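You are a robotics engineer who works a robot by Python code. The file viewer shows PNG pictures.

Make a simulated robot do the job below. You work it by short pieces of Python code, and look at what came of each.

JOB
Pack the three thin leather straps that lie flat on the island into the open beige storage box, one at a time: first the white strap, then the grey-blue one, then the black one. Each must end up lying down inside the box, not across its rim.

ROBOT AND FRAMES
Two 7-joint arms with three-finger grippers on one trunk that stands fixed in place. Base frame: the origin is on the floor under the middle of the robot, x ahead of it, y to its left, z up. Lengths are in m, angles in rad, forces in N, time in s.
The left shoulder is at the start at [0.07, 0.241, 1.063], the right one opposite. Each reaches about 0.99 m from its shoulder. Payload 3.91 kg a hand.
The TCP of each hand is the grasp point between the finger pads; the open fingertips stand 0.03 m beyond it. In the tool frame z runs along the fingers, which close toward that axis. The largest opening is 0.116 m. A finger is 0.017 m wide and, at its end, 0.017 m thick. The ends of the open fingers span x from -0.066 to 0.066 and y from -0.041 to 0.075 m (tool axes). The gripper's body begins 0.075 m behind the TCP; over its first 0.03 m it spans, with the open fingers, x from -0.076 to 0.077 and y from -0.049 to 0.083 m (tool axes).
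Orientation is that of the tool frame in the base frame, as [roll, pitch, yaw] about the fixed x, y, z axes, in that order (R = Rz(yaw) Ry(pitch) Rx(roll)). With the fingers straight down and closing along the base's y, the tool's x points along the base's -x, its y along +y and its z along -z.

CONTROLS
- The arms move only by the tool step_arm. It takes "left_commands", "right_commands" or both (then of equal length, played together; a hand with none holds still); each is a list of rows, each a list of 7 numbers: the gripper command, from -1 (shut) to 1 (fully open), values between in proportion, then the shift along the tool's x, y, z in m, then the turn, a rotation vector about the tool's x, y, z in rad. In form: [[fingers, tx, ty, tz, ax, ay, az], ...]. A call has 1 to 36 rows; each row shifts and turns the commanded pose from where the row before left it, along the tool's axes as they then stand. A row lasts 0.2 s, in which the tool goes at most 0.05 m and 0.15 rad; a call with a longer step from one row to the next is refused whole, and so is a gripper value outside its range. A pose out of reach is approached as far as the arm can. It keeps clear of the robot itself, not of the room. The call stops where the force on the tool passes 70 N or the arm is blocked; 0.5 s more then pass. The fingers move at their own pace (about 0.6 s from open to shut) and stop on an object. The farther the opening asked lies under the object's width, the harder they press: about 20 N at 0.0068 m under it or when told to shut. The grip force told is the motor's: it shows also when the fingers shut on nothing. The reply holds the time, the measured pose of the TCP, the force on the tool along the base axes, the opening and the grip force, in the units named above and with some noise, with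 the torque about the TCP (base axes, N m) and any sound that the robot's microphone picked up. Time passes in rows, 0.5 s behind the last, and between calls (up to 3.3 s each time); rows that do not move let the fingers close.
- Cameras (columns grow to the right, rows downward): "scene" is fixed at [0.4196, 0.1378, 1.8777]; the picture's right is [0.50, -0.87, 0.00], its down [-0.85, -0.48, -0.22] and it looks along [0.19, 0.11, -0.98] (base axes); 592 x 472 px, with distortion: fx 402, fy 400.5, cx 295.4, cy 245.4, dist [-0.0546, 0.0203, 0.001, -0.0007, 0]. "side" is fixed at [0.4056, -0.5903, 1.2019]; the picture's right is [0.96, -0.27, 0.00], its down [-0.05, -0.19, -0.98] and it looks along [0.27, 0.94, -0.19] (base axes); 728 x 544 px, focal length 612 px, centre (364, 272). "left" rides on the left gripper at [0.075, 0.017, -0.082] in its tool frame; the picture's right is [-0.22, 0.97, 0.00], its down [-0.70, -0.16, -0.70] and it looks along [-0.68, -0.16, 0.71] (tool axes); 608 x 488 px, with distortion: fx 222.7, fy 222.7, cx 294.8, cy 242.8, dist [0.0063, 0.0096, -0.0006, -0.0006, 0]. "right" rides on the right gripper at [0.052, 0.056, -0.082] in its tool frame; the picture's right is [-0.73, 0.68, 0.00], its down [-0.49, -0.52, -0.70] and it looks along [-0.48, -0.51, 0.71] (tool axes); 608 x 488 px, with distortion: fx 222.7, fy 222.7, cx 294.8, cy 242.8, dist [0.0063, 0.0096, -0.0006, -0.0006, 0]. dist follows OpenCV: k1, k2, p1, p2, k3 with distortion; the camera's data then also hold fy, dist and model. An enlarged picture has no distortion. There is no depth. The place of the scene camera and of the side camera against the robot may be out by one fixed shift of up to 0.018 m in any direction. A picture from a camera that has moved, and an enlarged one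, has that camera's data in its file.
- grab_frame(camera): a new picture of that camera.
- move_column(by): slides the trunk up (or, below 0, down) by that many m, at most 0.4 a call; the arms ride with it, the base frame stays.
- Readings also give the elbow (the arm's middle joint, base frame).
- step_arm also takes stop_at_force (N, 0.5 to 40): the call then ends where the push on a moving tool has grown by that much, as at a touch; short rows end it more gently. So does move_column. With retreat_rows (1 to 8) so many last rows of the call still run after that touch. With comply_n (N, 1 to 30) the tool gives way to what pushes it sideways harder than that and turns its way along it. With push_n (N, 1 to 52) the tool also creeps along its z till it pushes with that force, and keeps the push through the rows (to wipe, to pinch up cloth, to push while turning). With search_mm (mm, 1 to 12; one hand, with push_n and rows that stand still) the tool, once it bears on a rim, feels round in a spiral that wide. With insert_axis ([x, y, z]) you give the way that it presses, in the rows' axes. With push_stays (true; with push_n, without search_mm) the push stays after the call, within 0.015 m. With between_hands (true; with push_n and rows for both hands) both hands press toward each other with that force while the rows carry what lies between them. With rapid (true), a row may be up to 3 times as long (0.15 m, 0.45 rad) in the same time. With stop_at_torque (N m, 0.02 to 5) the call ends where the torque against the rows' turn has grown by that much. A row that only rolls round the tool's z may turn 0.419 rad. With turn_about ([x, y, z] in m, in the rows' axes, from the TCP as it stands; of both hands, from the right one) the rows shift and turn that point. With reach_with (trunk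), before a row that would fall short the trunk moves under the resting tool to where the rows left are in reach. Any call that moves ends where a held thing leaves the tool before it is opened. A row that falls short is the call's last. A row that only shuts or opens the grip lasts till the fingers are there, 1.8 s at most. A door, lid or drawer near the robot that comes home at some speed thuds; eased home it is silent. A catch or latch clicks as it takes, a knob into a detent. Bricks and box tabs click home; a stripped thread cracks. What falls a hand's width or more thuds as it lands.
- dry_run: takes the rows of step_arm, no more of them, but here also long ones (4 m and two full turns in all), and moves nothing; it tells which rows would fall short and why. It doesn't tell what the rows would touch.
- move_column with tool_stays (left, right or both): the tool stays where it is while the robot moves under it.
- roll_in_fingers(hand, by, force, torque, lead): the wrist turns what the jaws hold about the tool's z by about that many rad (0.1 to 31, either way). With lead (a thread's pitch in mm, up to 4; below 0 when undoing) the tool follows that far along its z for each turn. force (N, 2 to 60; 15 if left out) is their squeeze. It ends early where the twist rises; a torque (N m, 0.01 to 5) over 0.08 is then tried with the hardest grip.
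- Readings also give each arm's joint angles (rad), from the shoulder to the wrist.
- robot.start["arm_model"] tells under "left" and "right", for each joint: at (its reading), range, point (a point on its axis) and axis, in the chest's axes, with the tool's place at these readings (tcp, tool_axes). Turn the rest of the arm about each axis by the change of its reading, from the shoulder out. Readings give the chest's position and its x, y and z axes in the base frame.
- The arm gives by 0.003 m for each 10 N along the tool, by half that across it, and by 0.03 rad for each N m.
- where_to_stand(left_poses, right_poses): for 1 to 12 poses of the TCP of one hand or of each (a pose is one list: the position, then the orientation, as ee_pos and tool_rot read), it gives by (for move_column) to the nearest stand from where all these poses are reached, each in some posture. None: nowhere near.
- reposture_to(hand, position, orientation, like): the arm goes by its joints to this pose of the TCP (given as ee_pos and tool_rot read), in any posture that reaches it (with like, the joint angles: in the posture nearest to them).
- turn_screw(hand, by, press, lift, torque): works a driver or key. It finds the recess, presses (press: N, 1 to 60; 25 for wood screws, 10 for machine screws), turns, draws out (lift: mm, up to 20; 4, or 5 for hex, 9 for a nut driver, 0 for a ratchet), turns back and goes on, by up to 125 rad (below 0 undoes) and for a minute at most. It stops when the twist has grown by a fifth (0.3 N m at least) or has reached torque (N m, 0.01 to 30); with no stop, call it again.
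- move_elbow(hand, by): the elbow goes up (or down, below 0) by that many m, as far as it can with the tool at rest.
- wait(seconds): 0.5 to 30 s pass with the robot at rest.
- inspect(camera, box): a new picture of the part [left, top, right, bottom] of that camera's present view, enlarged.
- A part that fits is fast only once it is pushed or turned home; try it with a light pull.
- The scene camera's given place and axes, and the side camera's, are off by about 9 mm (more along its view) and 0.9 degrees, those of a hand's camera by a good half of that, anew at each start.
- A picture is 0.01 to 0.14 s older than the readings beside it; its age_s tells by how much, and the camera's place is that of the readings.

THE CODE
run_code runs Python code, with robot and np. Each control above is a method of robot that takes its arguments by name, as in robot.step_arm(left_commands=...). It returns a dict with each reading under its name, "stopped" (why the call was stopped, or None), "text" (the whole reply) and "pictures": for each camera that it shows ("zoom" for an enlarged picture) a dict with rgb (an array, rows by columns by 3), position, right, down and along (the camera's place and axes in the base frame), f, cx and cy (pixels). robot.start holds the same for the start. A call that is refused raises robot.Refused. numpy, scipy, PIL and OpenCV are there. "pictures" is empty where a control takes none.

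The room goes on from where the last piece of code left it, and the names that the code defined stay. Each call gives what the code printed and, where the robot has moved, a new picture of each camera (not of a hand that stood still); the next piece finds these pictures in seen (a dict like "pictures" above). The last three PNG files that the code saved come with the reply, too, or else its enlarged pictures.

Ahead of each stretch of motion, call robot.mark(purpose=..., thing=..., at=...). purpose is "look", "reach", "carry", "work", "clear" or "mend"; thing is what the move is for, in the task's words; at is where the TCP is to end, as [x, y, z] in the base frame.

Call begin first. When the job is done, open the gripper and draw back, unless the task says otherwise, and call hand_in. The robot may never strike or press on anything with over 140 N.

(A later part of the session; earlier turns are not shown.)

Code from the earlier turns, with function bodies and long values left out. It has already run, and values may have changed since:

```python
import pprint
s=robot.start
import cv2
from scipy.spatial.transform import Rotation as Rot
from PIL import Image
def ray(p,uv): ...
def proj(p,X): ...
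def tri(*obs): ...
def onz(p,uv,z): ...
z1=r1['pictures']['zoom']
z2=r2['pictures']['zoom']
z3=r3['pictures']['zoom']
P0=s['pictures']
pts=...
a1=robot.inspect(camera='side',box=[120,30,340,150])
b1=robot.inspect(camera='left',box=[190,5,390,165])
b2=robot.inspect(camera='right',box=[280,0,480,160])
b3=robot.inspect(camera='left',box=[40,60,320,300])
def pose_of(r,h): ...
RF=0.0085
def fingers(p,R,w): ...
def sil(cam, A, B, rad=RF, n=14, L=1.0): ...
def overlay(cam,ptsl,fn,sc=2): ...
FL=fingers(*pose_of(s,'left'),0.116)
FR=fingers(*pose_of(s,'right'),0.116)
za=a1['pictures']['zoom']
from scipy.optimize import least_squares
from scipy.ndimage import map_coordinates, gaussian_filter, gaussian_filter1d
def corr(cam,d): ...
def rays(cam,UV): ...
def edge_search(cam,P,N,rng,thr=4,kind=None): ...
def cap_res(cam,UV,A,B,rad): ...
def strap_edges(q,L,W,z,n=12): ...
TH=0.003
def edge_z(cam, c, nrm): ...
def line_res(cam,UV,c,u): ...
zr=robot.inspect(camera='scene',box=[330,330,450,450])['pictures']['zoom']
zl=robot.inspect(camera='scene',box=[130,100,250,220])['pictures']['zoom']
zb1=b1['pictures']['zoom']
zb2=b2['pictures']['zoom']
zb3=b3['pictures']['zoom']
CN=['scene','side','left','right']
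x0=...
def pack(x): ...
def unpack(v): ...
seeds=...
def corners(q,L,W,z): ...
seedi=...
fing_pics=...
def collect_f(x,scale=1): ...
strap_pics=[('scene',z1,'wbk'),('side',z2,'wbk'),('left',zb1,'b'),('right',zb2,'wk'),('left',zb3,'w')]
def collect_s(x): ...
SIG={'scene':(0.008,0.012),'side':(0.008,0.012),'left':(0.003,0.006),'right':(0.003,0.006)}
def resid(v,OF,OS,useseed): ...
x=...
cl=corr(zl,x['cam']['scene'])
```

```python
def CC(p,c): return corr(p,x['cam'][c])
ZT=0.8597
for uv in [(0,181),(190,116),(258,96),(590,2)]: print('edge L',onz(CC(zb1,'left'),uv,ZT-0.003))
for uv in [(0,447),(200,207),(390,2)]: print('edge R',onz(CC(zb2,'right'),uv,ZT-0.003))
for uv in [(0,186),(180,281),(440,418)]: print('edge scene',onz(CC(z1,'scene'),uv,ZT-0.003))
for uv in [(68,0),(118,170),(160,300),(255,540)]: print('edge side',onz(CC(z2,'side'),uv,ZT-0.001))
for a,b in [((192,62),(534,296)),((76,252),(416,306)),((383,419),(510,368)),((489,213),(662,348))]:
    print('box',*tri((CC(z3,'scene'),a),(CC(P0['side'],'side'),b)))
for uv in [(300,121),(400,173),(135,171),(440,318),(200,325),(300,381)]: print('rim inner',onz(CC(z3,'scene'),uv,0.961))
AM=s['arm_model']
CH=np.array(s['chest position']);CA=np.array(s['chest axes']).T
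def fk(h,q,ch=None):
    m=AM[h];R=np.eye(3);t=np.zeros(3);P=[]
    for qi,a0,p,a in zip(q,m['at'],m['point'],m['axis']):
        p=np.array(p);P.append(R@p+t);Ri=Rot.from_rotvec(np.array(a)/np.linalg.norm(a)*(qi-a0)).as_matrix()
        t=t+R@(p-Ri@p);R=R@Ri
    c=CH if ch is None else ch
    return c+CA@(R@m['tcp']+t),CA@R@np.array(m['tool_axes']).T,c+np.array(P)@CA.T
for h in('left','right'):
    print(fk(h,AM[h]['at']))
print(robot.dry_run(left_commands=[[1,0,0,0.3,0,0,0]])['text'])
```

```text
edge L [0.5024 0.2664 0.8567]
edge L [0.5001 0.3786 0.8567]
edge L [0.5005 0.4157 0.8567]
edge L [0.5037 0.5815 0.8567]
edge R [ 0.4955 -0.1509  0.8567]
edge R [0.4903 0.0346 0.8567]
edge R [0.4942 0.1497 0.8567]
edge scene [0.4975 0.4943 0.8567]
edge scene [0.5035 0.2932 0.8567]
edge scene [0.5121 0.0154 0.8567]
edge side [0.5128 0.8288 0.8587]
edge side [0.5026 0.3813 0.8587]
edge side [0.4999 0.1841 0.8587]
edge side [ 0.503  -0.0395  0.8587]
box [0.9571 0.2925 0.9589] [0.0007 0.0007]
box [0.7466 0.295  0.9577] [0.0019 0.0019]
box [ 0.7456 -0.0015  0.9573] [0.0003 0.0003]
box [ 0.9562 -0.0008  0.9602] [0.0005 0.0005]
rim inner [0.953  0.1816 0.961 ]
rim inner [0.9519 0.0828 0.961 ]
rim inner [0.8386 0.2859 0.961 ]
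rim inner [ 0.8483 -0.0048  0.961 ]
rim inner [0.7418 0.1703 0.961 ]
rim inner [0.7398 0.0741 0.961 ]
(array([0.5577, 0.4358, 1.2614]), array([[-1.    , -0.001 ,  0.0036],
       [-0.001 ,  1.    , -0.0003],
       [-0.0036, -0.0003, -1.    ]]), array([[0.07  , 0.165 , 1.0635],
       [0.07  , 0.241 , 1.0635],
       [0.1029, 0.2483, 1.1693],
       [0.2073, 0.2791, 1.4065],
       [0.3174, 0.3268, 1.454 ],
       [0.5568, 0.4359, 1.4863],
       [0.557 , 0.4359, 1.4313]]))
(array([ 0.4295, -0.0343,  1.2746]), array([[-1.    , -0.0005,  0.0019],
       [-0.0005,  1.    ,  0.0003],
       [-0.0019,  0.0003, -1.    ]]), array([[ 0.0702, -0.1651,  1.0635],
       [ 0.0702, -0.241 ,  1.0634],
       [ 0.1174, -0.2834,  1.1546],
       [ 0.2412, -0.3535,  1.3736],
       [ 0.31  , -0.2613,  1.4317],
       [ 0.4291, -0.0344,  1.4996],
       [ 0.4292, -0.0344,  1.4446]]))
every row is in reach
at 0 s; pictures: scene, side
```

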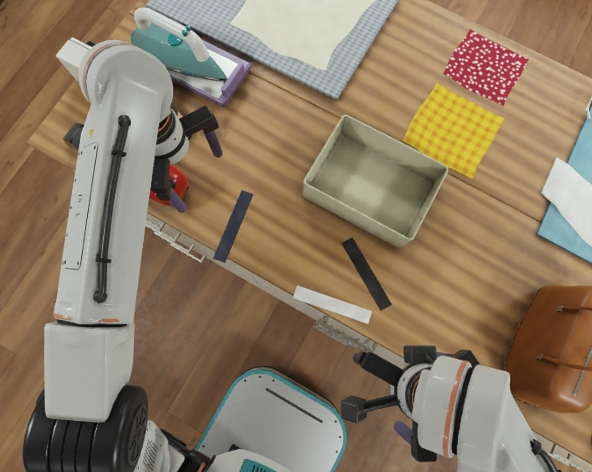

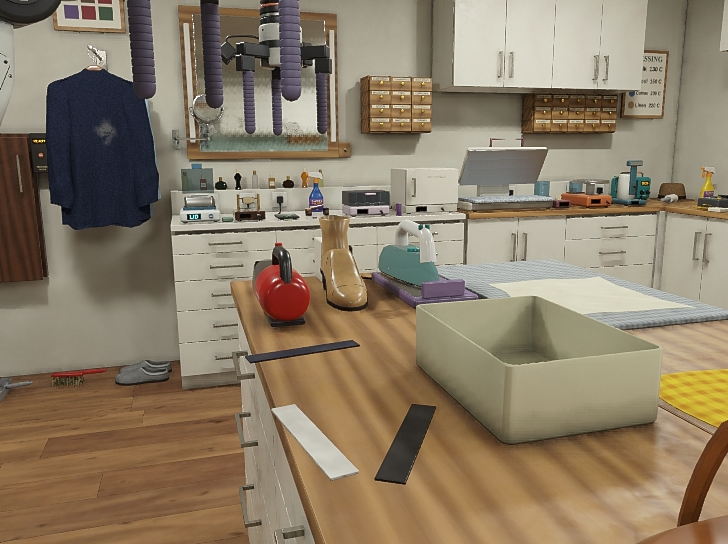

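```python
def Rd(alpha,tilt=0.0,pitch=0.0):
    # hand down, single finger toward heading alpha (deg); tilt (deg) points the fingers forward (+x); pitch about base x
    R=Rot.from_euler('z',alpha-90,degrees=True).as_matrix()@np.diag([-1.,1,-1])
    return Rot.from_euler('x',pitch,degrees=True).as_matrix()@Rot.from_euler('y',-tilt,degrees=True).as_matrix()@R
def gcmd(w): return float(np.clip(2*w/0.116-1,-1,1))
def bez(P,n=400):
    from math import comb
    P=np.array(P,float);k=len(P)-1;t=np.linspace(0,1,n)[:,None]
    return sum(comb(k,i)*t**i*(1-t)**(k-i)*P[i] for i in range(k+1))
def ease(n,a=0.25,b=0.3):
    t=(np.arange(n*20)+.5)/(n*20);v=np.minimum(1,np.minimum(t/max(a,1e-6),(1-t)/max(b,1e-6)));c=np.cumsum(v)/v.sum()
    return c[19::20]
def sm(u,a,b):
    t=np.clip((u-a)/(b-a),0,1);return 0.5*t+0.5*t*t*(3-2*t)
def path(P,R0,R1,n,rot=(0,1),ea=(0.25,0.3)):
    B=bez(P);d=np.r_[0,np.cumsum(np.linalg.norm(np.diff(B,axis=0),axis=1))];U=ease(n,*ea)
    rv=Rot.from_matrix(R1@R0.T).as_rotvec()
    return [(np.array([np.interp(u*d[-1],d,B[:,i]) for i in range(3)]),Rot.from_rotvec(rv*sm(u,*rot)).as_matrix()@R0) for u in U]
def torows(p,R,poses,g):
    g=np.broadcast_to(g,(len(poses),));rows=[]
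    for (q,Q),gi in zip(poses,g):
        rows.append([float(gi),*map(float,R.T@(q-p)),*map(float,Rot.from_matrix(R.T@Q).as_rotvec())]);p,R=q,Q
    a=np.array(rows);print('rows',len(a),'max step',np.linalg.norm(a[:,1:4],axis=1).max().round(4),np.linalg.norm(a[:,4:],axis=1).max().round(3))
    return rows
cur=dict(p=np.array(s['left_ee_pos']),R=pose_of(s,'left')[1]);log=[]
def show(r):
    p,R=pose_of(r,'left')
    print('t',r['time'],'stop',r['stopped'],'p',p,'alpha',np.degrees(np.arctan2(R[1,1],R[0,1])).round(2),'z-axis',R[:,2],'F',r['left_wrist_force'],'M',r['left_moment'],'w',r['left_grip_width'],'gf',r['left_grip_force'])
    print('   q',r['left_joint angles'],'elbow',r['left_elbow'],'err',p-cur['p'],Rot.from_matrix(R@cur['R'].T).as_rotvec())
def run(poses,g,**kw):
    rows=torows(cur['p'],cur['R'],poses,g);r=robot.step_arm(left_commands=rows,**kw);log.append(r)
    if r['stopped'] is None: cur['p'],cur['R']=poses[-1]
    else: cur['p'],cur['R']=pose_of(r,'left')
    show(r);return r
def dry(poses,g=0):
    print(robot.dry_run(left_commands=torows(cur['p'],cur['R'],poses,g))['text'])
A_GRIP=0.0627
def grasp_xy(q,off=0.0077,a=A_GRIP):
    u=np.array([np.cos(q[2]),np.sin(q[2])]);n=np.array([u[1],-u[0]])
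    return q[:2]+a*u-off*n,np.degrees(q[2])-90
gw,aw=grasp_xy(x['st']['w']);print(gw,aw)
hov=np.r_[gw,0.915]
p1=path([cur['p'],[0.55,0.33,1.12],hov+[0,0.01,0.12],hov],cur['R'],Rd(aw),17,rot=(0,0.92))
dry(p1)
rest=[(np.r_[gw,0.89],Rd(aw)),(np.array([0.467,0.17,0.89]),Rd(60)),(np.array([0.467,0.17,0.88]),Rd(60)),(np.array([0.55,0.19,0.99]),Rd(40)),(np.array([0.75,0.205,1.03]),Rd(0,10)),(np.array([0.84,0.205,1.0]),Rd(0,17)),(np.array([0.877,0.205,0.897]),Rd(0,17))]
dry(p1+rest)
for t in (0,7,10,13,17,20):
    print(t,[ (xx,np.linalg.norm(np.array([xx,0.205,0.897])-0.225*Rd(0,t)[:,2]-[0.07,0.241,1.0635]).round(3)) for xx in (0.79,0.835,0.877)])
q=np.array(AM['left']['at'])
for q4 in (0.035,0.15,0.3,0.45,0.6):
    q[3]=q4;P=fk('left',q)[2];print(q4,np.linalg.norm(P[5]-P[1]))
```

```text
[0.5105 0.1475] 10.372379757033457
rows 17 max step 0.0373 0.153
every row is in reach
rows 24 max step 0.2045 0.866
every row is in reach
0 [(0.79, np.float64(0.723)), (0.835, np.float64(0.768)), (0.877, np.float64(0.81))]
7 [(0.79, np.float64(0.696)), (0.835, np.float64(0.741)), (0.877, np.float64(0.782))]
10 [(0.79, np.float64(0.684)), (0.835, np.float64(0.729)), (0.877, np.float64(0.771))]
13 [(0.79, np.float64(0.672)), (0.835, np.float64(0.717)), (0.877, np.float64(0.759))]
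17 [(0.79, np.float64(0.657)), (0.835, np.float64(0.702)), (0.877, np.float64(0.744))]
20 [(0.79, np.float64(0.646)), (0.835, np.float64(0.69)), (0.877, np.float64(0.732))]
0.035 0.7609685703040431
0.15 0.7626821889797055
0.3 0.7611315585232584
0.45 0.7553044898041577
0.6 0.745233813715688
at 0 s; pictures: scene, side
```

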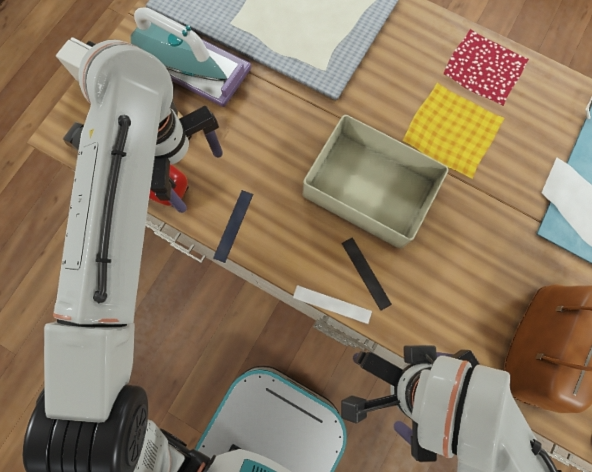

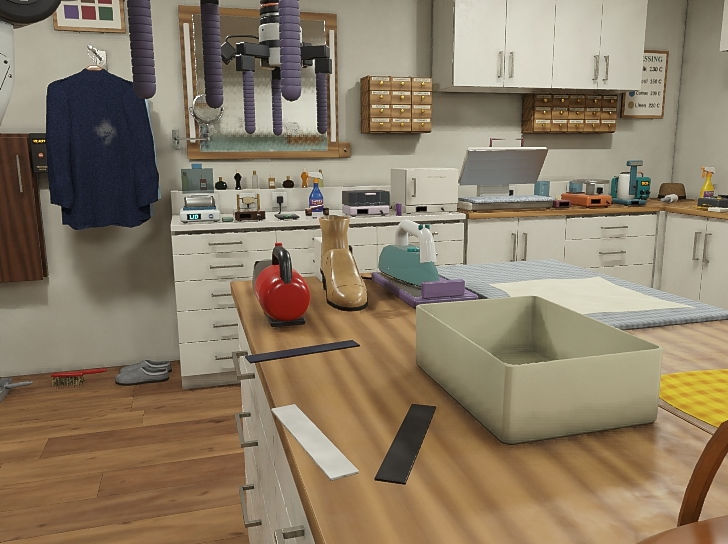

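```python
hov=np.r_[gw,0.908]
p1=path([cur['p'],[0.55,0.33,1.12],hov+[0,0.01,0.12],hov],cur['R'],Rd(aw),18,rot=(0,0.95))
robot.mark(purpose='reach',thing='white strap',at=[*map(float,gw),0.89])
r=run(p1,gcmd(0.076));print(r['text'])
```

```text
rows 18 max step 0.0356 0.14
t 4.7 stop None p [0.5067 0.1463 0.9085] alpha 10.21 z-axis [-0.0003  0.005  -1.    ] F [0.5, -0.8, 0.3] M [0.01, 0.04, -0.02] w 0.076 gf 0.0
   q [2.824, -0.169, 0.15, 2.054, 0.391, -0.874, -1.082] elbow [0.2145, 0.1752, 1.3988] err [-0.0038 -0.0012  0.0005] [ 0.005   0.0003 -0.0028]
time: 4.7
left_ee_pos: [0.5067, 0.1463, 0.9085]
left_tool_rot: [3.141, -0.005, 1.749]
left_wrist_force: [0.5, -0.8, 0.3]
left_moment: [0.01, 0.04, -0.02]
left_grip_width: 0.076
left_grip_force: 0.0
left_joint angles: [2.824, -0.169, 0.15, 2.054, 0.391, -0.874, -1.082]
left_elbow: [0.2145, 0.1752, 1.3988]
right_ee_pos: [0.4336, -0.0345, 1.2725]
right_tool_rot: [3.141, 0.0, -3.141]
right_wrist_force: [0.7, 0.4, 0.0]
right_moment: [0.0, -0.01, 0.0]
right_grip_width: 0.116
right_grip_force: 0.1
right_joint angles: [2.663, 0.391, 1.285, 1.496, 1.703, 2.311, -2.904]
right_elbow: [0.2417, -0.3546, 1.371]
left joints allow a turn about the tool's z of: [4.014, -0.524]
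trunk travel left (down, up): [-0.6, 0.24]
chest position: [0.0036, 0.0007, 1.0634]
chest axes: [[1.0, 0.0, -0.0031], [0.0, 1.0, 0.0002], [0.0031, -0.0002, 1.0]]
at 5 s; pictures: scene, left, side
```

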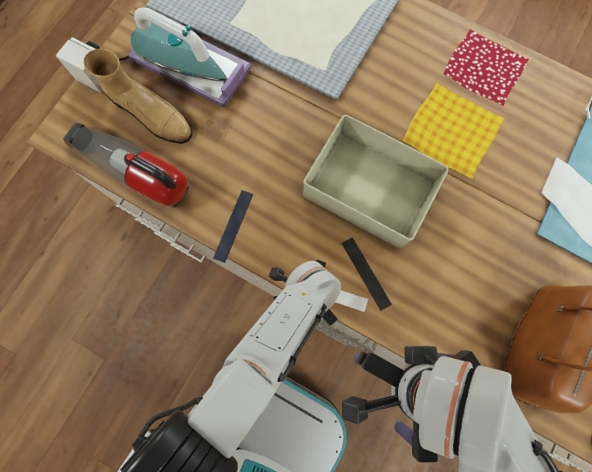

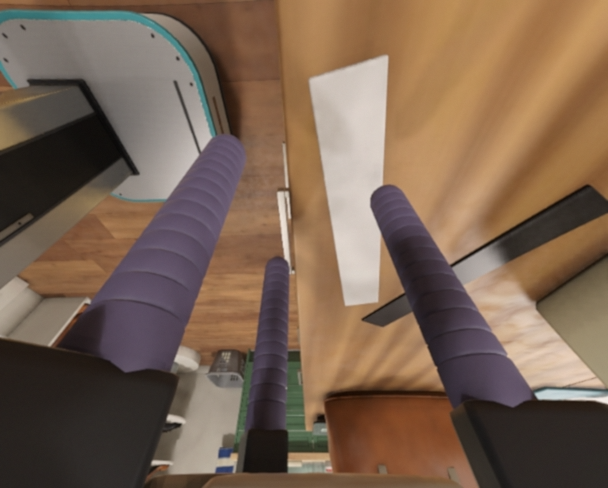

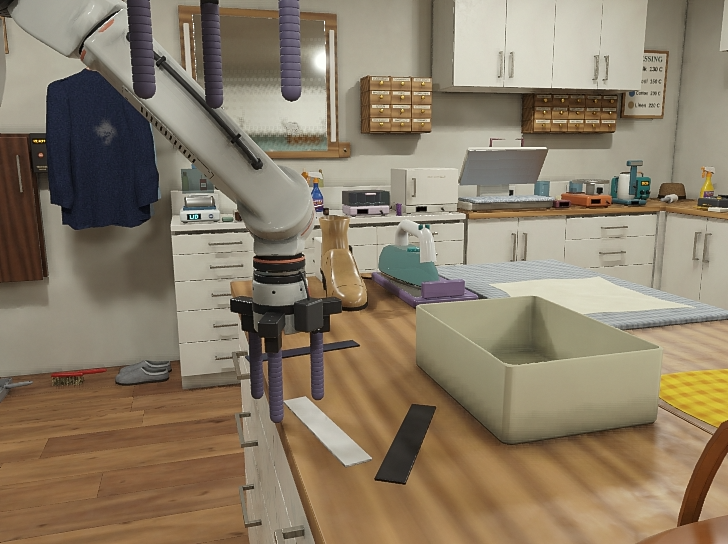

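```python
def snap():
    return dict(left=robot.grab_frame(camera='left')['pictures']['left'])
c1=robot.inspect(camera='side',box=[220,300,480,500])['pictures']['zoom']
c2=robot.inspect(camera='scene',box=[190,170,410,345])['pictures']['zoom']
c3=robot.inspect(camera='left',box=[180,30,540,330])['pictures']['zoom']
L1=seen['left']
for uv in [(309,78),(388,55),(378,302),(345,305)]: print(onz(CC(L1,'left'),uv,x['z']))
for uv in [(284,401),(306,397),(372,459),(345,466)]: print(onz(CC(seen['side'],'side'),uv,x['z']))
print(corners(x['st']['w'],x['L'],x['W'],x['z']))
```

```text
[0.5134 0.2038 0.8626]
[0.5463 0.2098 0.8626]
[0.5849 0.0125 0.8626]
[0.5515 0.0077 0.8626]
[0.5151 0.2024 0.8626]
[0.5469 0.2072 0.8626]
[0.5842 0.0121 0.8626]
[0.5513 0.0059 0.8626]
[[ 0.495   0.1822  0.8626]
 [ 0.5279  0.1883  0.8626]
 [ 0.5637 -0.0078  0.8626]
 [ 0.5309 -0.0138  0.8626]]
at 5 s; pictures: 020_zoom.png, 021_zoom.png, 022_zoom.png
```

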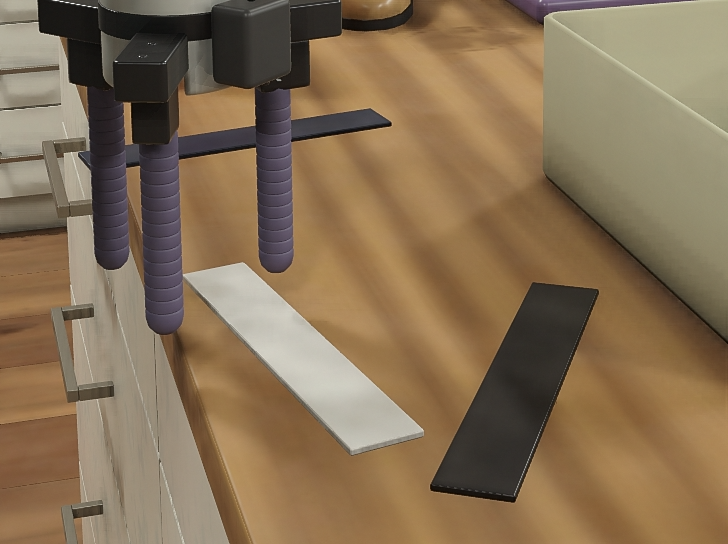

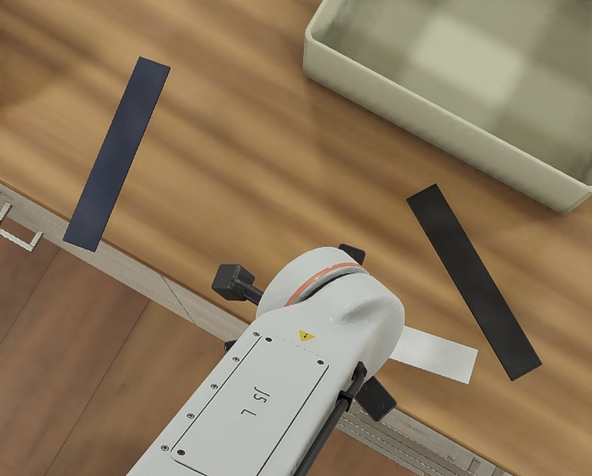

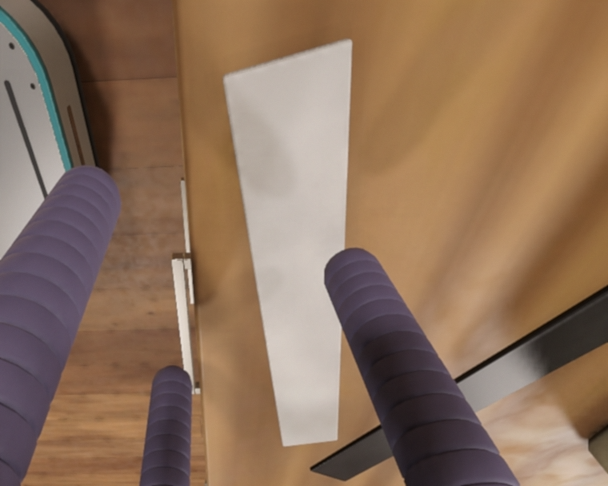

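```python
def fit_strap(q0,pics,z=None,rngs=(8,4,3),thr=8):
    z=x['z'] if z is None else z;q=np.array(q0,float)
    for rng in rngs:
        O=[]
        for cam in pics:
            for j,(e,u,n,t) in enumerate(strap_edges(q,x['L'],x['W'],z,n=20)):
                e=edge_z(cam,e,n);uv,_=edge_search(cam,e+t[:,None]*u,np.tile(n,(len(t),1)),rng,thr=thr)
                if len(uv):O.append((cam,j,uv))
        def f(q):
            E=strap_edges(q,x['L'],x['W'],z)
            return np.concatenate([line_res(cam,uv,edge_z(cam,E[j][0],E[j][2]),E[j][1]) for cam,j,uv in O])/0.0005
        so=least_squares(f,q,loss='cauchy',x_scale=0.001);q=so.x
    print('fit',q[:2],np.degrees(q[2]).round(2),'n',len(so.fun),'med',np.median(np.abs(so.fun))*0.5,'mm')
    return q
q0=[0.549,0.108,np.radians(101)]
qa=fit_strap(q0,[CC(c3,'left')]);qb=fit_strap(q0,[CC(c1,'side')])
qw=qa
Fn=fingers(*pose_of(r,'left'),0.076)
cl=CC(c1,'side');overlay(cl,[sil(cl,*f,rad=x['rad'])[0] for f in Fn]+[corners(qw,x['L'],x['W'],x['z'])],'o1.png',1)
cl=CC(c3,'left');overlay(cl,[sil(cl,*f,rad=x['rad'])[0] for f in Fn]+[corners(qw,x['L'],x['W'],x['z'])],'o2.png',1)
for uv in [(177,0),(183,170),(205,480)]: print('edge',onz(cl,uv,ZT-0.002))
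cur['p'],cur['R']=pose_of(r,'left')
gw,aw=grasp_xy(qw);print(gw,aw)
dry([(np.r_[gw,0.89],Rd(aw)),(np.array([0.467,0.19,0.89]),Rd(60)),(np.array([0.467,0.19,0.88]),Rd(60)),(np.array([0.55,0.19,0.99]),Rd(40)),(np.array([0.75,0.205,1.03]),Rd(0,10)),(np.array([0.84,0.205,1.0]),Rd(0,17)),(np.array([0.877,0.205,0.897]),Rd(0,17))])
```

```text
fit [0.5487 0.1086] 101.04 n 46 med 0.2845205700365233 mm
fit [0.5494 0.1096] 100.94 n 33 med 0.06685490302276079 mm
edge [0.5018 0.2191 0.8577]
edge [0.5001 0.178  0.8577]
edge [ 0.4992 -0.0503  0.8577]
[0.5292 0.1687] 11.043731743591579
rows 7 max step 0.2045 0.854
every row is in reach
at 5 s; pictures: scene, side, o1.png, o2.png
```

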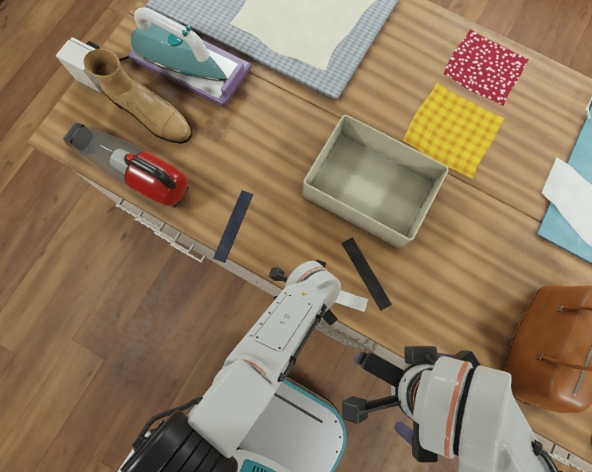

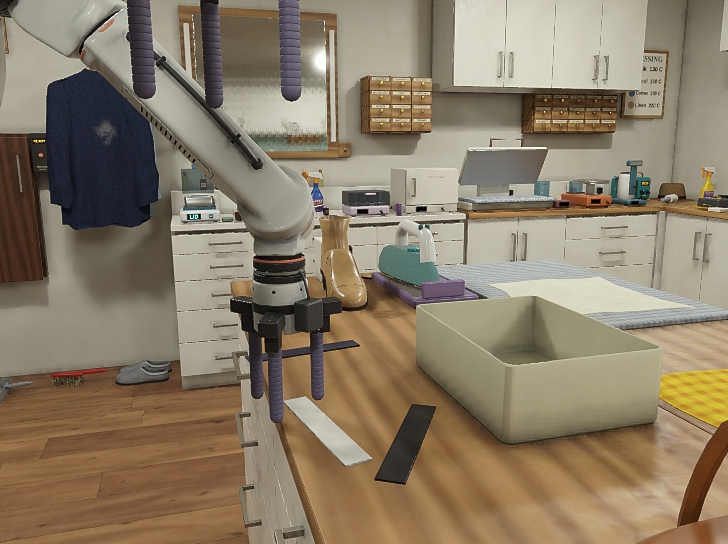

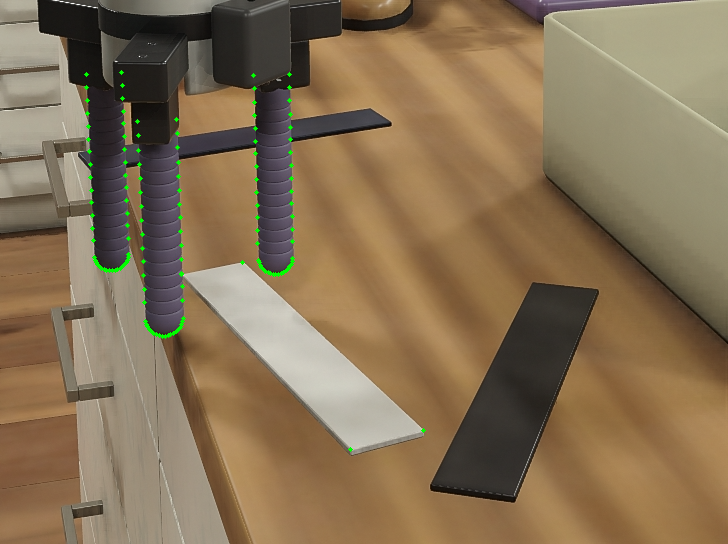

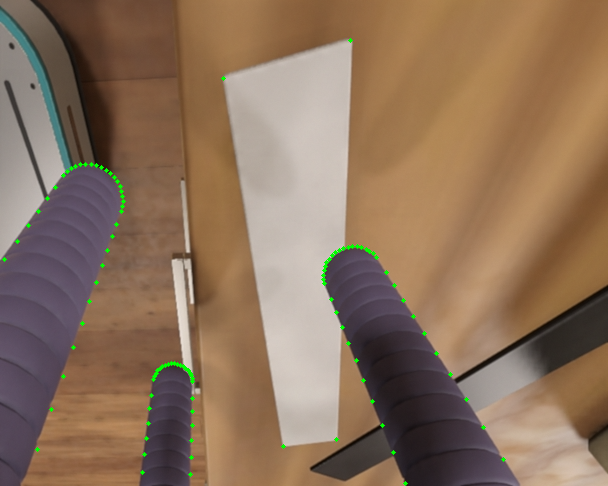

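```python
robot.mark(purpose='reach',thing='white strap',at=[*map(float,gw),0.89])
tgt=np.r_[gw,0.8935]
p2=path([cur['p'],np.r_[gw,0.908],np.r_[gw,0.906],tgt],cur['R'],Rd(aw),5,rot=(0,0.7))
r=run(p2,gcmd(0.076))
dn=[(np.r_[gw,0.8935-0.0008*(i+1)],Rd(aw)) for i in range(8)]
r=run(dn,gcmd(0.076),stop_at_force=2.0);print(r['text'][:400])
```

```text
rows 5 max step 0.0114 0.007
t 6.0 stop None p [0.5305 0.1698 0.8939] alpha 10.84 z-axis [ 0.0017 -0.0058 -1.    ] F [-0.8, -0.3, -0.6] M [0.01, 0.0, -0.01] w 0.076 gf 0.1
   q [2.744, -0.148, 0.087, 2.0, 0.382, -0.852, -1.138] elbow [0.2413, 0.1819, 1.3902] err [0.0013 0.0011 0.0004] [-0.0058 -0.0017 -0.0035]
rows 8 max step 0.0008 0.0
t 7.7 stop stopped in row 6 (left hand): the force on the tool changed by as much as was asked; the commanded pose now lies on the row's line, as far along as the tool got p [0.5291 0.1688 0.8894] alpha 10.84 z-axis [ 0.0013 -0.0038 -1.    ] F [-0.1, 0.6, 0.6] M [-0.03, -0.01, -0.03] w 0.076 gf 0.0
   q [2.74, -0.148, 0.089, 2.005, 0.379, -0.841, -1.14] elbow [0.2435, 0.1854, 1.3896] err [0. 0. 0.] [0. 0. 0.]
time: 7.7
left_ee_pos: [0.5291, 0.1688, 0.8894]
left_tool_rot: [3.141, 0.004, 1.76]
left_wrist_force: [-0.1, 0.6, 0.6]
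left_moment: [-0.03, -0.01, -0.03]
left_grip_width: 0.076
left_grip_force: 0.0
left_joint angles: [2.74, -0.148, 0.089, 2.005, 0.379, -0.841, -1.14]
left_elbow: [0.2435, 0.1854, 1.3896]
right_ee_pos: [0.4338, -0.0345, 1.2724]
right_tool_rot: [3.141, -0.002, -3.141]
right_wrist_for
at 8 s; pictures: scene, left, side
```

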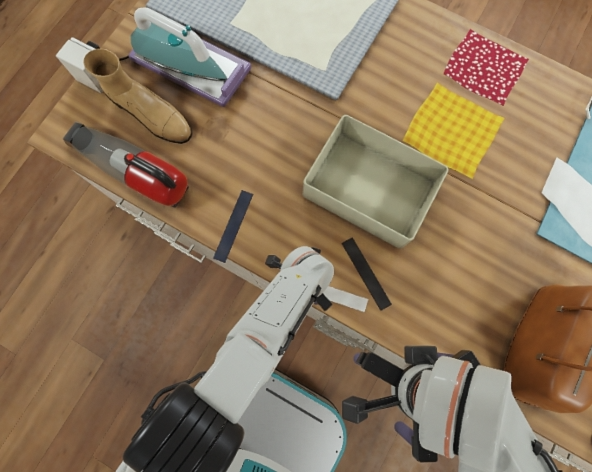

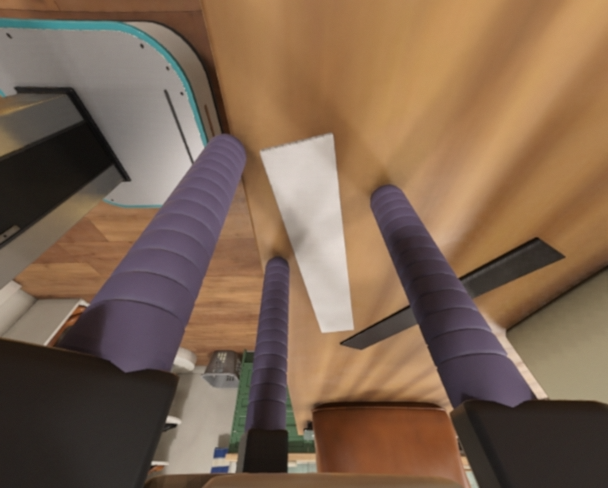

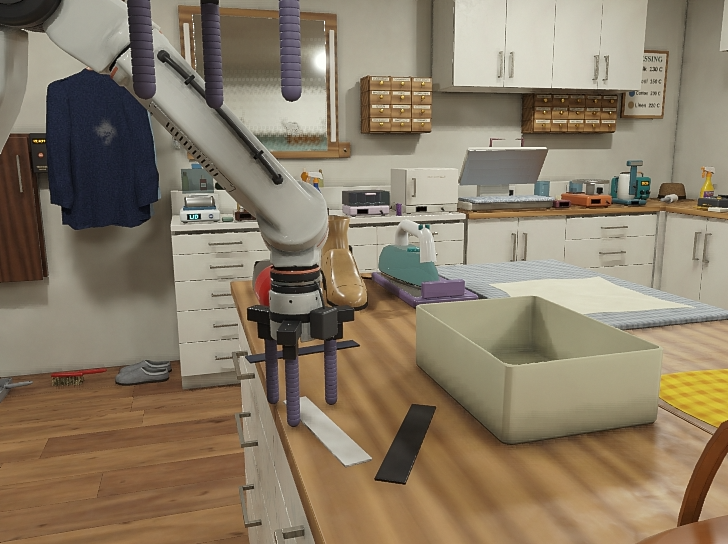

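```python
still=lambda n:[(cur['p'].copy(),cur['R'].copy())]*n
r=run(still(5),[gcmd(w) for w in (0.058,0.048,0.041,0.041,0.041)]);print(r['text'][:700])
d1=robot.inspect(camera='side',box=[255,370,385,480])
d2=robot.inspect(camera='left',box=[220,110,420,340])
```

```text
rows 5 max step 0.0 0.0
t 9.2 stop None p [0.5319 0.1696 0.8912] alpha 11.36 z-axis [ 0.0033 -0.0034 -1.    ] F [-0.1, -0.5, 4.7] M [0.01, -0.03, 0.0] w 0.0402 gf 1.6
   q [2.74, -0.15, 0.087, 2.0, 0.382, -0.848, -1.131] elbow [0.2423, 0.1817, 1.3894] err [0.0028 0.0008 0.0018] [ 0.0004 -0.002   0.009 ]
time: 9.2
left_ee_pos: [0.5319, 0.1696, 0.8912]
left_tool_rot: [3.139, 0.004, 1.769]
left_wrist_force: [-0.1, -0.5, 4.7]
left_mean force: [0.07, -0.23, 1.89]
left_moment: [0.01, -0.03, 0.0]
left_grip_width: 0.0402
left_grip_force: 1.6
left_joint angles: [2.74, -0.15, 0.087, 2.0, 0.382, -0.848, -1.131]
left_elbow: [0.2423, 0.1817, 1.3894]
right_ee_pos: [0.4338, -0.0347, 1.2723]
right_tool_rot: [3.141, 0.0, -3.141]
right_wrist_force: [0.8, -0.9, -0.6]
right_mean force: [-0.08, 0.03, 0.25]
right_moment: [0.0, 0.0, 0.04]
right_grip_width: 0.116
right_grip_force: 0.0
right_joint angles: [2.663, 0.391, 1.285, 1.496, 1.703, 2.311, -2.904]
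right_elbow: [0.2417, -0.3546, 1.371]
left joints allow a tu
at 9 s; pictures: scene, left, side, 029_zoom.png, 030_zoom.png
```

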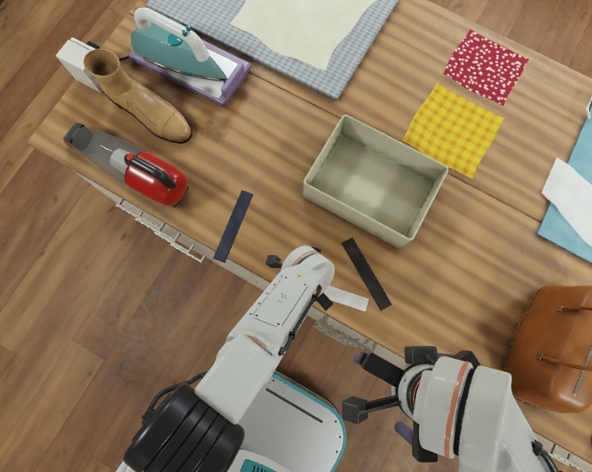

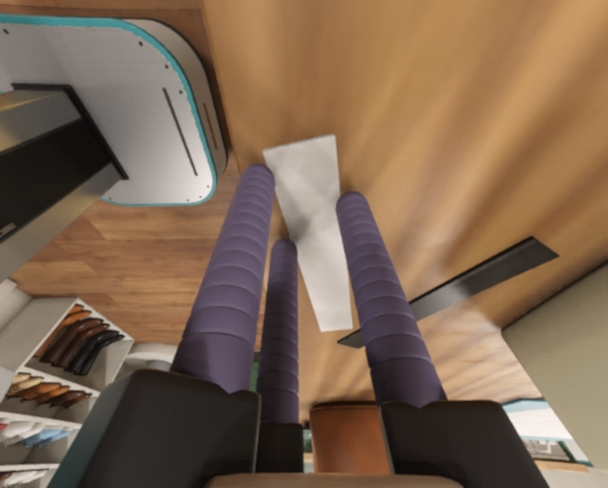

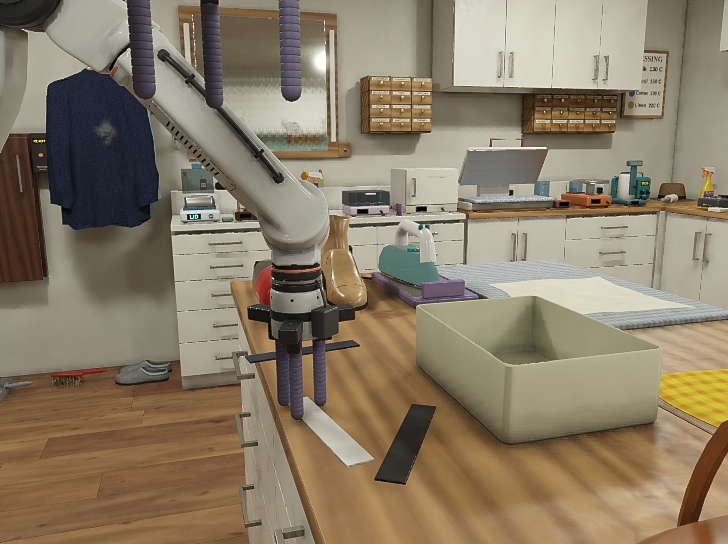

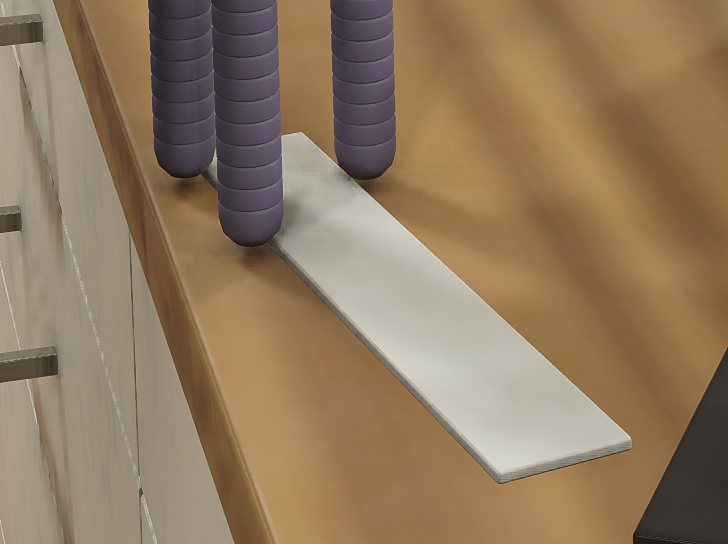

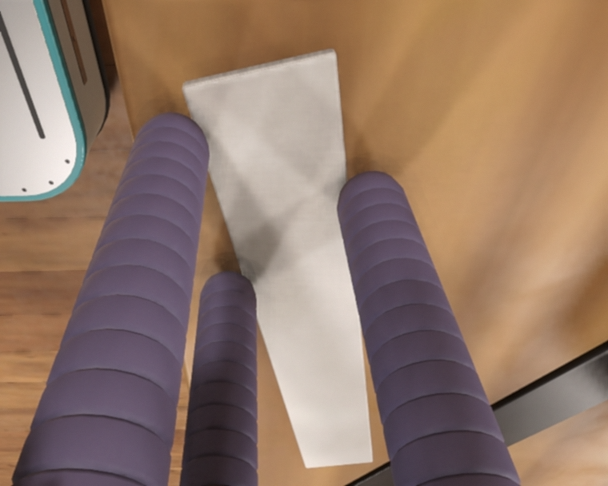

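```python
def strap_from_tcp(p,R,off=0.0077,a=A_GRIP):
    n=R[:2,1]/np.linalg.norm(R[:2,1]);u=np.array([-n[1],n[0]]);c=p[:2]+off*n-a*u
    return np.array([c[0],c[1],np.arctan2(u[1],u[0])])
def outline(q,n=30):
    C=corners(q,x['L'],x['W'],0)[:,:2];return np.concatenate([np.linspace(C[i],C[(i+1)%4],n) for i in range(4)])
def gap(q1,q2):
    return np.linalg.norm(outline(q1)[:,None]-outline(q2)[None],axis=2).min()
ZS=0.8897
end=np.array([0.467,0.205,ZS])
p3=path([np.r_[cur['p'][:2],ZS],[0.505,0.197,ZS],end],cur['R'],Rd(60),11,rot=(0,1))
for p,R in p3:
    q=strap_from_tcp(p,R);print(p,q[:2],np.degrees(q[2]).round(1),gap(q,x['st']['k']).round(3))
dry(p3)
```

```text
[0.528  0.1701 0.8897] [0.548  0.1101] 101.4 0.015
[0.5246 0.1737 0.8897] [0.5469 0.1146] 103.7 0.016
[0.5187 0.1795 0.8897] [0.5459 0.1225] 108.5 0.016
[0.5116 0.1853 0.8897] [0.5452 0.1318] 115.2 0.017
[0.504  0.1905 0.8897] [0.5443 0.1418] 122.6 0.018
[0.496  0.195  0.8897] [0.5424 0.1521] 130.3 0.023
[0.4876 0.1988 0.8897] [0.5391 0.1622] 137.6 0.03
[0.4791 0.2018 0.8897] [0.5343 0.1711] 143.9 0.039
[0.4724 0.2037 0.8897] [0.5295 0.1768] 147.7 0.047
[0.4684 0.2047 0.8897] [0.5263 0.1795] 149.5 0.051
[0.467  0.205  0.8897] [0.5251 0.1803] 150.0 0.052
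rows 11 max step 0.0092 0.134
every row is in reach
at 9 s; pictures: scene, side
```

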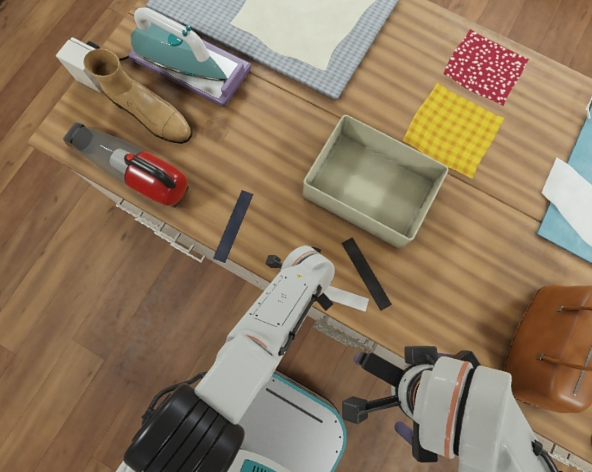

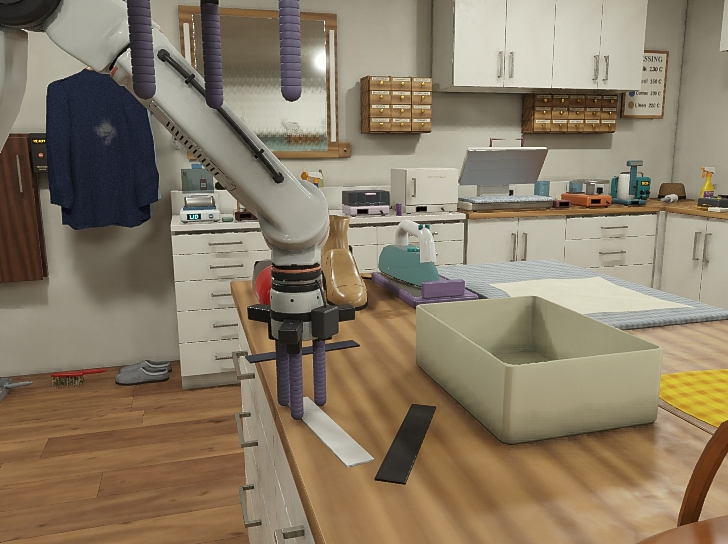

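```python
def tcp_from_strap(q,z,off=0.0077,a=A_GRIP):
    g,al=grasp_xy(np.array(q),off,a);return np.r_[g,z],Rd(al)
qs=strap_from_tcp(cur['p'],cur['R']);qe=np.array([0.5255,0.162,np.radians(150)])
N=13;p3=[];g3=[]
def ss(t): t=np.clip(t,0,1);return t*t*(3-2*t)
for i in range(1,N+1):
    t=i/N
    q=np.array([qs[0]+(qe[0]-qs[0])*ss(t/0.85),qs[1]+(qe[1]-qs[1])*ss(t/0.6),qs[2]+(qe[2]-qs[2])*ss((t-0.1)/0.9)])
    p,R=tcp_from_strap(q,ZS);p3.append((p,R));cx=p[0]+0.0077*R[0,1]
    g3.append(gcmd(0.041 if cx>0.508 else 0.0441))
    print(p,q[:2],np.degrees(q[2]).round(1),gap(q,x['st']['k']).round(3),round(cx,3),g3[-1])
robot.mark(purpose='work',thing='white strap',at=list(map(float,p3[-1][0])))
r=run(p3,g3)
e1=robot.inspect(camera='side',box=[200,340,370,470])['pictures']['zoom']
e2=robot.inspect(camera='left',box=[200,100,440,350])['pictures']['zoom']
```

```text
[0.5286 0.1712 0.8897] [0.5479 0.1111] 100.8 0.016 0.536 -0.2931034482758621
[0.5266 0.1773 0.8897] [0.5465 0.1174] 101.3 0.02 0.534 -0.2931034482758621
[0.522  0.1854 0.8897] [0.5443 0.1263] 103.7 0.024 0.529 -0.2931034482758621
[0.5154 0.1938 0.8897] [0.5416 0.1364] 107.5 0.028 0.523 -0.2931034482758621
[0.5075 0.2013 0.8897] [0.5386 0.1463] 112.5 0.032 0.515 -0.2931034482758621
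[0.499  0.2064 0.8897] [0.5355 0.1548] 118.3 0.035 0.506 -0.23965517241379308
[0.4907 0.2078 0.8897] [0.5325 0.1604] 124.5 0.037 0.497 -0.23965517241379308
[0.483  0.2045 0.8897] [0.5298 0.162 ] 130.7 0.038 0.489 -0.23965517241379308
[0.4767 0.1994 0.8897] [0.5276 0.162 ] 136.7 0.039 0.482 -0.23965517241379308
[0.472  0.1946 0.8897] [0.5261 0.162 ] 142.0 0.041 0.477 -0.23965517241379308
[0.4691 0.1905 0.8897] [0.5255 0.162 ] 146.2 0.042 0.473 -0.23965517241379308
[0.4678 0.1877 0.8897] [0.5255 0.162 ] 149.0 0.042 0.472 -0.23965517241379308
[0.4674 0.1867 0.8897] [0.5255 0.162 ] 150.0 0.042 0.471 -0.23965517241379308
rows 13 max step 0.0109 0.109
t 12.3 stop None p [0.4686 0.1869 0.8914] alpha 60.17 z-axis [ 0.0037 -0.0016 -1.    ] F [0.0, 0.3, 1.1] M [0.02, -0.01, 0.0] w 0.0439 gf 0.1
   q [2.871, -0.188, 0.061, 2.203, 0.471, -0.771, -0.424] elbow [0.1995, 0.1673, 1.4046] err [0.0012 0.0002 0.0017] [-0.0016 -0.0037  0.003 ]
at 12 s; pictures: scene, left, side, 035_zoom.png, 036_zoom.png
```

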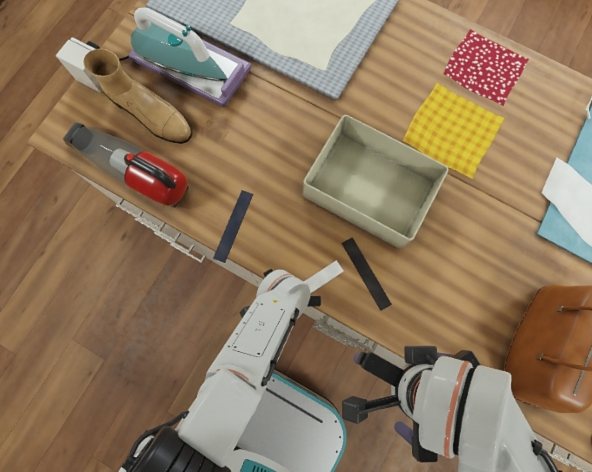

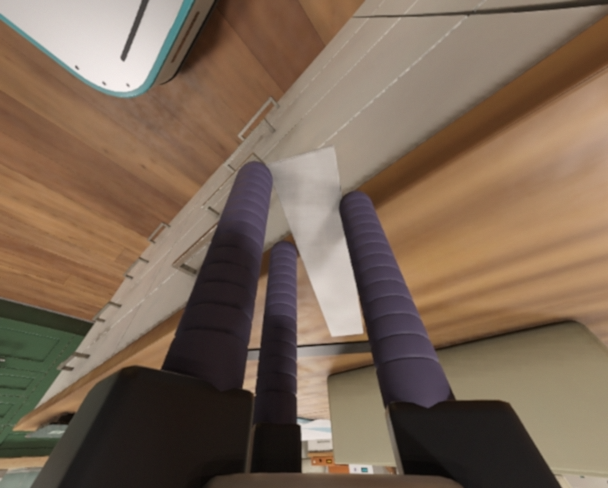

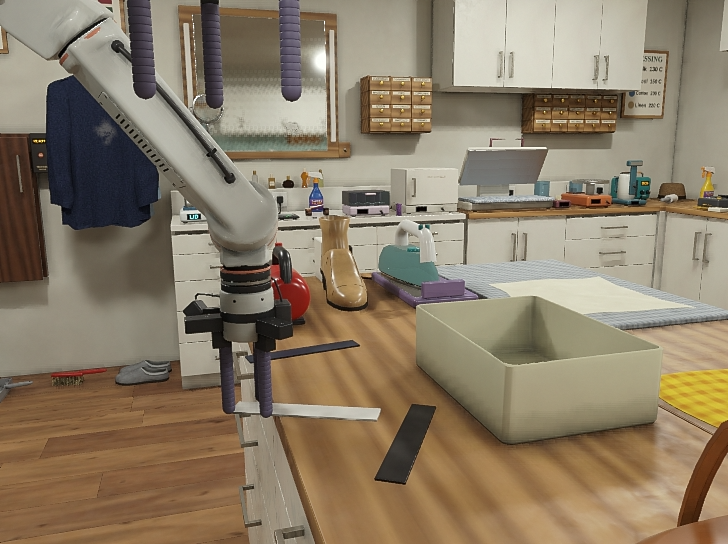

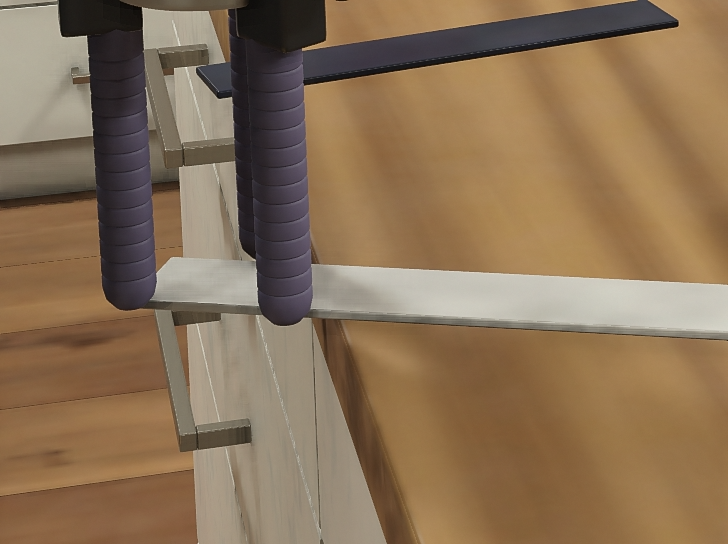

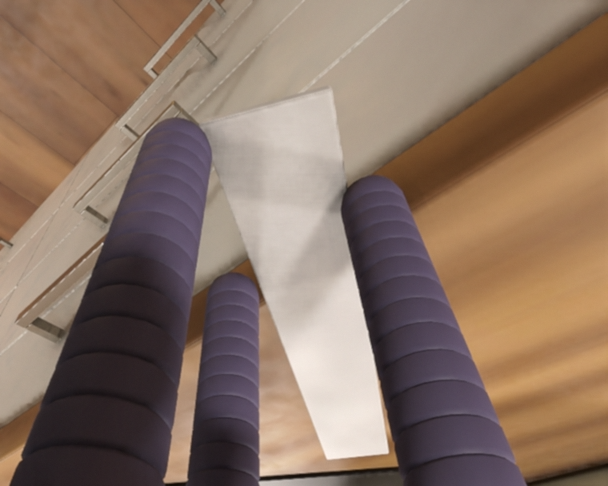

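```python
q0=qe+np.array([0.007,-0.004,0])
qa=fit_strap(q0,[CC(e2,'left')],rngs=(12,5,3),thr=4);qb=fit_strap(q0,[CC(seen['side'],'side'),CC(e1,'side')],rngs=(5,3,3))
pm,Rm=pose_of(r,'left');Fn=fingers(pm,Rm,0.0439)
cl=CC(e1,'side');overlay(cl,[sil(cl,*f,rad=x['rad'])[0] for f in Fn]+[corners(qb,x['L'],x['W'],x['z'])],'o1.png',1)
cl=CC(e2,'left');overlay(cl,[sil(cl,*f,rad=x['rad'])[0] for f in Fn]+[corners(qa,x['L'],x['W'],x['z']),np.array([[0.5,y,0.8595] for y in np.arange(0.05,0.3,0.005)])],'o2.png',1)
def report(q,p,R,w):
    u=np.array([np.cos(q[2]),np.sin(q[2])]);n=np.array([u[1],-u[0]])
    for f in fingers(p,R,w):
        d=f[0][:2]-q[:2];print('finger',f[0],'from end',round(x['L']/2-d@u,4),'side gap',round(abs(d@n)-x['W']/2-RF,4),'edge gap',round(0.5-f[0][0]-RF,4))
report(qa,pm,Rm,0.05);report(qa,pm,Rm,0.056)
```

```text
fit [0.5463 0.1574] 152.69 n 36 med 0.11102990080509713 mm
fit [0.5367 0.1657] 156.5 n 80 med 0.3899332898600867 mm
finger [0.4853 0.2159 0.8699] from end 0.0187 side gap -0.0012 edge gap 0.0062
finger [0.4855 0.1579 0.87  ] from end 0.0454 side gap 0.0023 edge gap 0.006
finger [0.4352 0.1868 0.8698] from end -0.0125 side gap -0.0003 edge gap 0.0563
finger [0.4868 0.2185 0.8699] from end 0.0188 side gap 0.0018 edge gap 0.0047
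finger [0.487  0.1553 0.87  ] from end 0.048 side gap 0.0039 edge gap 0.0045
finger [0.4322 0.1868 0.8698] from end -0.0152 side gap 0.0011 edge gap 0.0593
at 12 s; pictures: o1.png, o2.png
```

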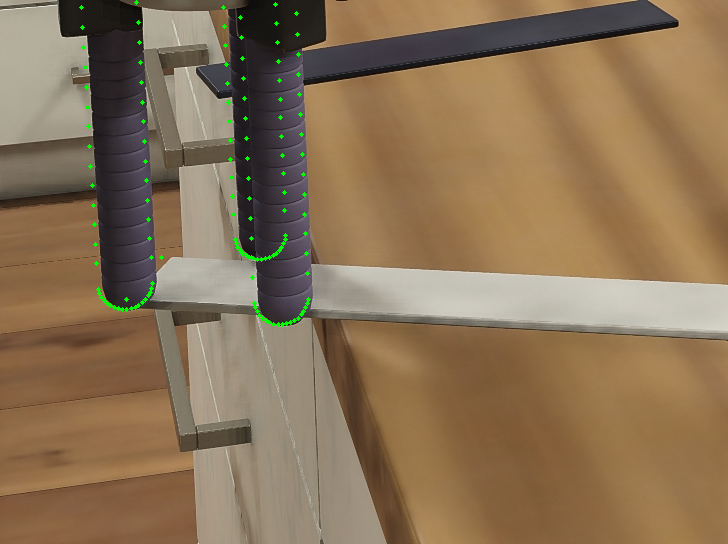

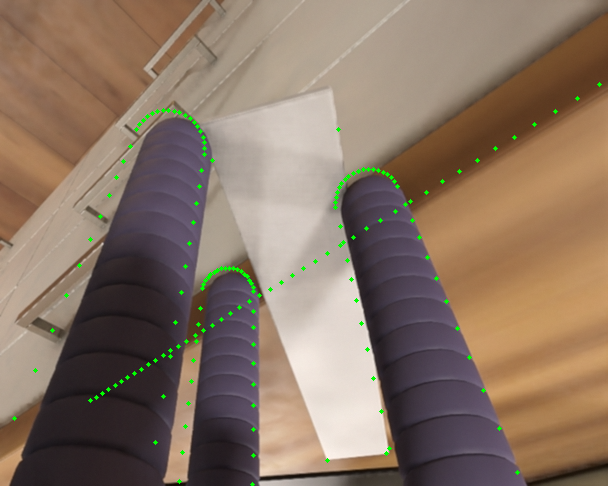

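```python
pL,RL=pose_of(s,'left');c=P0['left'];Mc=np.array([c['right'],c['down'],c['along']]).T
MR=RL.T@Mc;Mp=RL.T@(c['position']-pL);print(Mp)
def tool_of(c):
    M=np.array([c['right'],c['down'],c['along']]).T;R=M@MR.T;U,_,Vt=np.linalg.svd(R);R=U@Vt
    return np.array(c['position'])-R@Mp,R
def fit_corners(q0,obs,z=None):
    z=x['z'] if z is None else z
    X=[onz(c,uv,z) for c,uv in obs];C0=corners(q0,x['L'],x['W'],z);ii=[np.linalg.norm(C0-p,axis=1).argmin() for p in X]
    for p in X: print('  corner',p)
    def f(q):
        C=corners(q,x['L'],x['W'],z);return np.concatenate([np.cross(C[i]-c['position'],rays(c,[uv])[0]) for i,(c,uv) in zip(ii,obs)])*1000
    so=least_squares(f,q0);print('fit',so.x[:2],np.degrees(so.x[2]).round(2),'res mm',np.abs(so.fun).max().round(2));return so.x
pt,Rt=tool_of(e2);print(pt,pm,Rot.from_matrix(Rt@Rm.T).as_rotvec())
cl=CC(e2,'left')
qa=fit_corners(q0,[(cl,(332,88)),(cl,(203,124)),(cl,(328,459)),(cl,(388,454))])
sd=CC(seen['side'],'side')
qb=fit_corners(q0,[(CC(e1,'side'),(172,257)),(sd,(381,408)),(sd,(378,419))])
Fn=fingers(pt,Rt,0.0439)
overlay(cl,[sil(cl,*f,rad=x['rad'])[0] for f in Fn]+[corners(qa,x['L'],x['W'],x['z']),np.array([[0.5,y,0.8595] for y in np.arange(0.05,0.3,0.005)])],'o2.png',1)
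report(qa,pt,Rt,0.05)
```

```text
[ 0.0757  0.0172 -0.0826]
[0.4708 0.1868 0.8917] [0.4686 0.1869 0.8914] [-0.0004 -0.0005 -0.    ]
  corner [0.4562 0.2228 0.8626]
  corner [0.4417 0.1941 0.8626]
  corner [0.6269 0.0979 0.8626]
  corner [0.6443 0.1268 0.8626]
fit [0.539  0.1622] 152.85 res mm 3.39
  corner [0.4554 0.2193 0.8626]
  corner [0.6361 0.1406 0.8626]
  corner [0.622  0.1092 0.8626]
fit [0.5339 0.1579] 150.8 res mm 6.78
finger [0.4876 0.2158 0.8702] from end 0.0295 side gap -0.0009 edge gap 0.0039
finger [0.4878 0.1578 0.8703] from end 0.0561 side gap 0.0021 edge gap 0.0037
finger [0.4374 0.1866 0.8701] from end -0.0019 side gap -0.0006 edge gap 0.0541
at 12 s; pictures: o2.png
```

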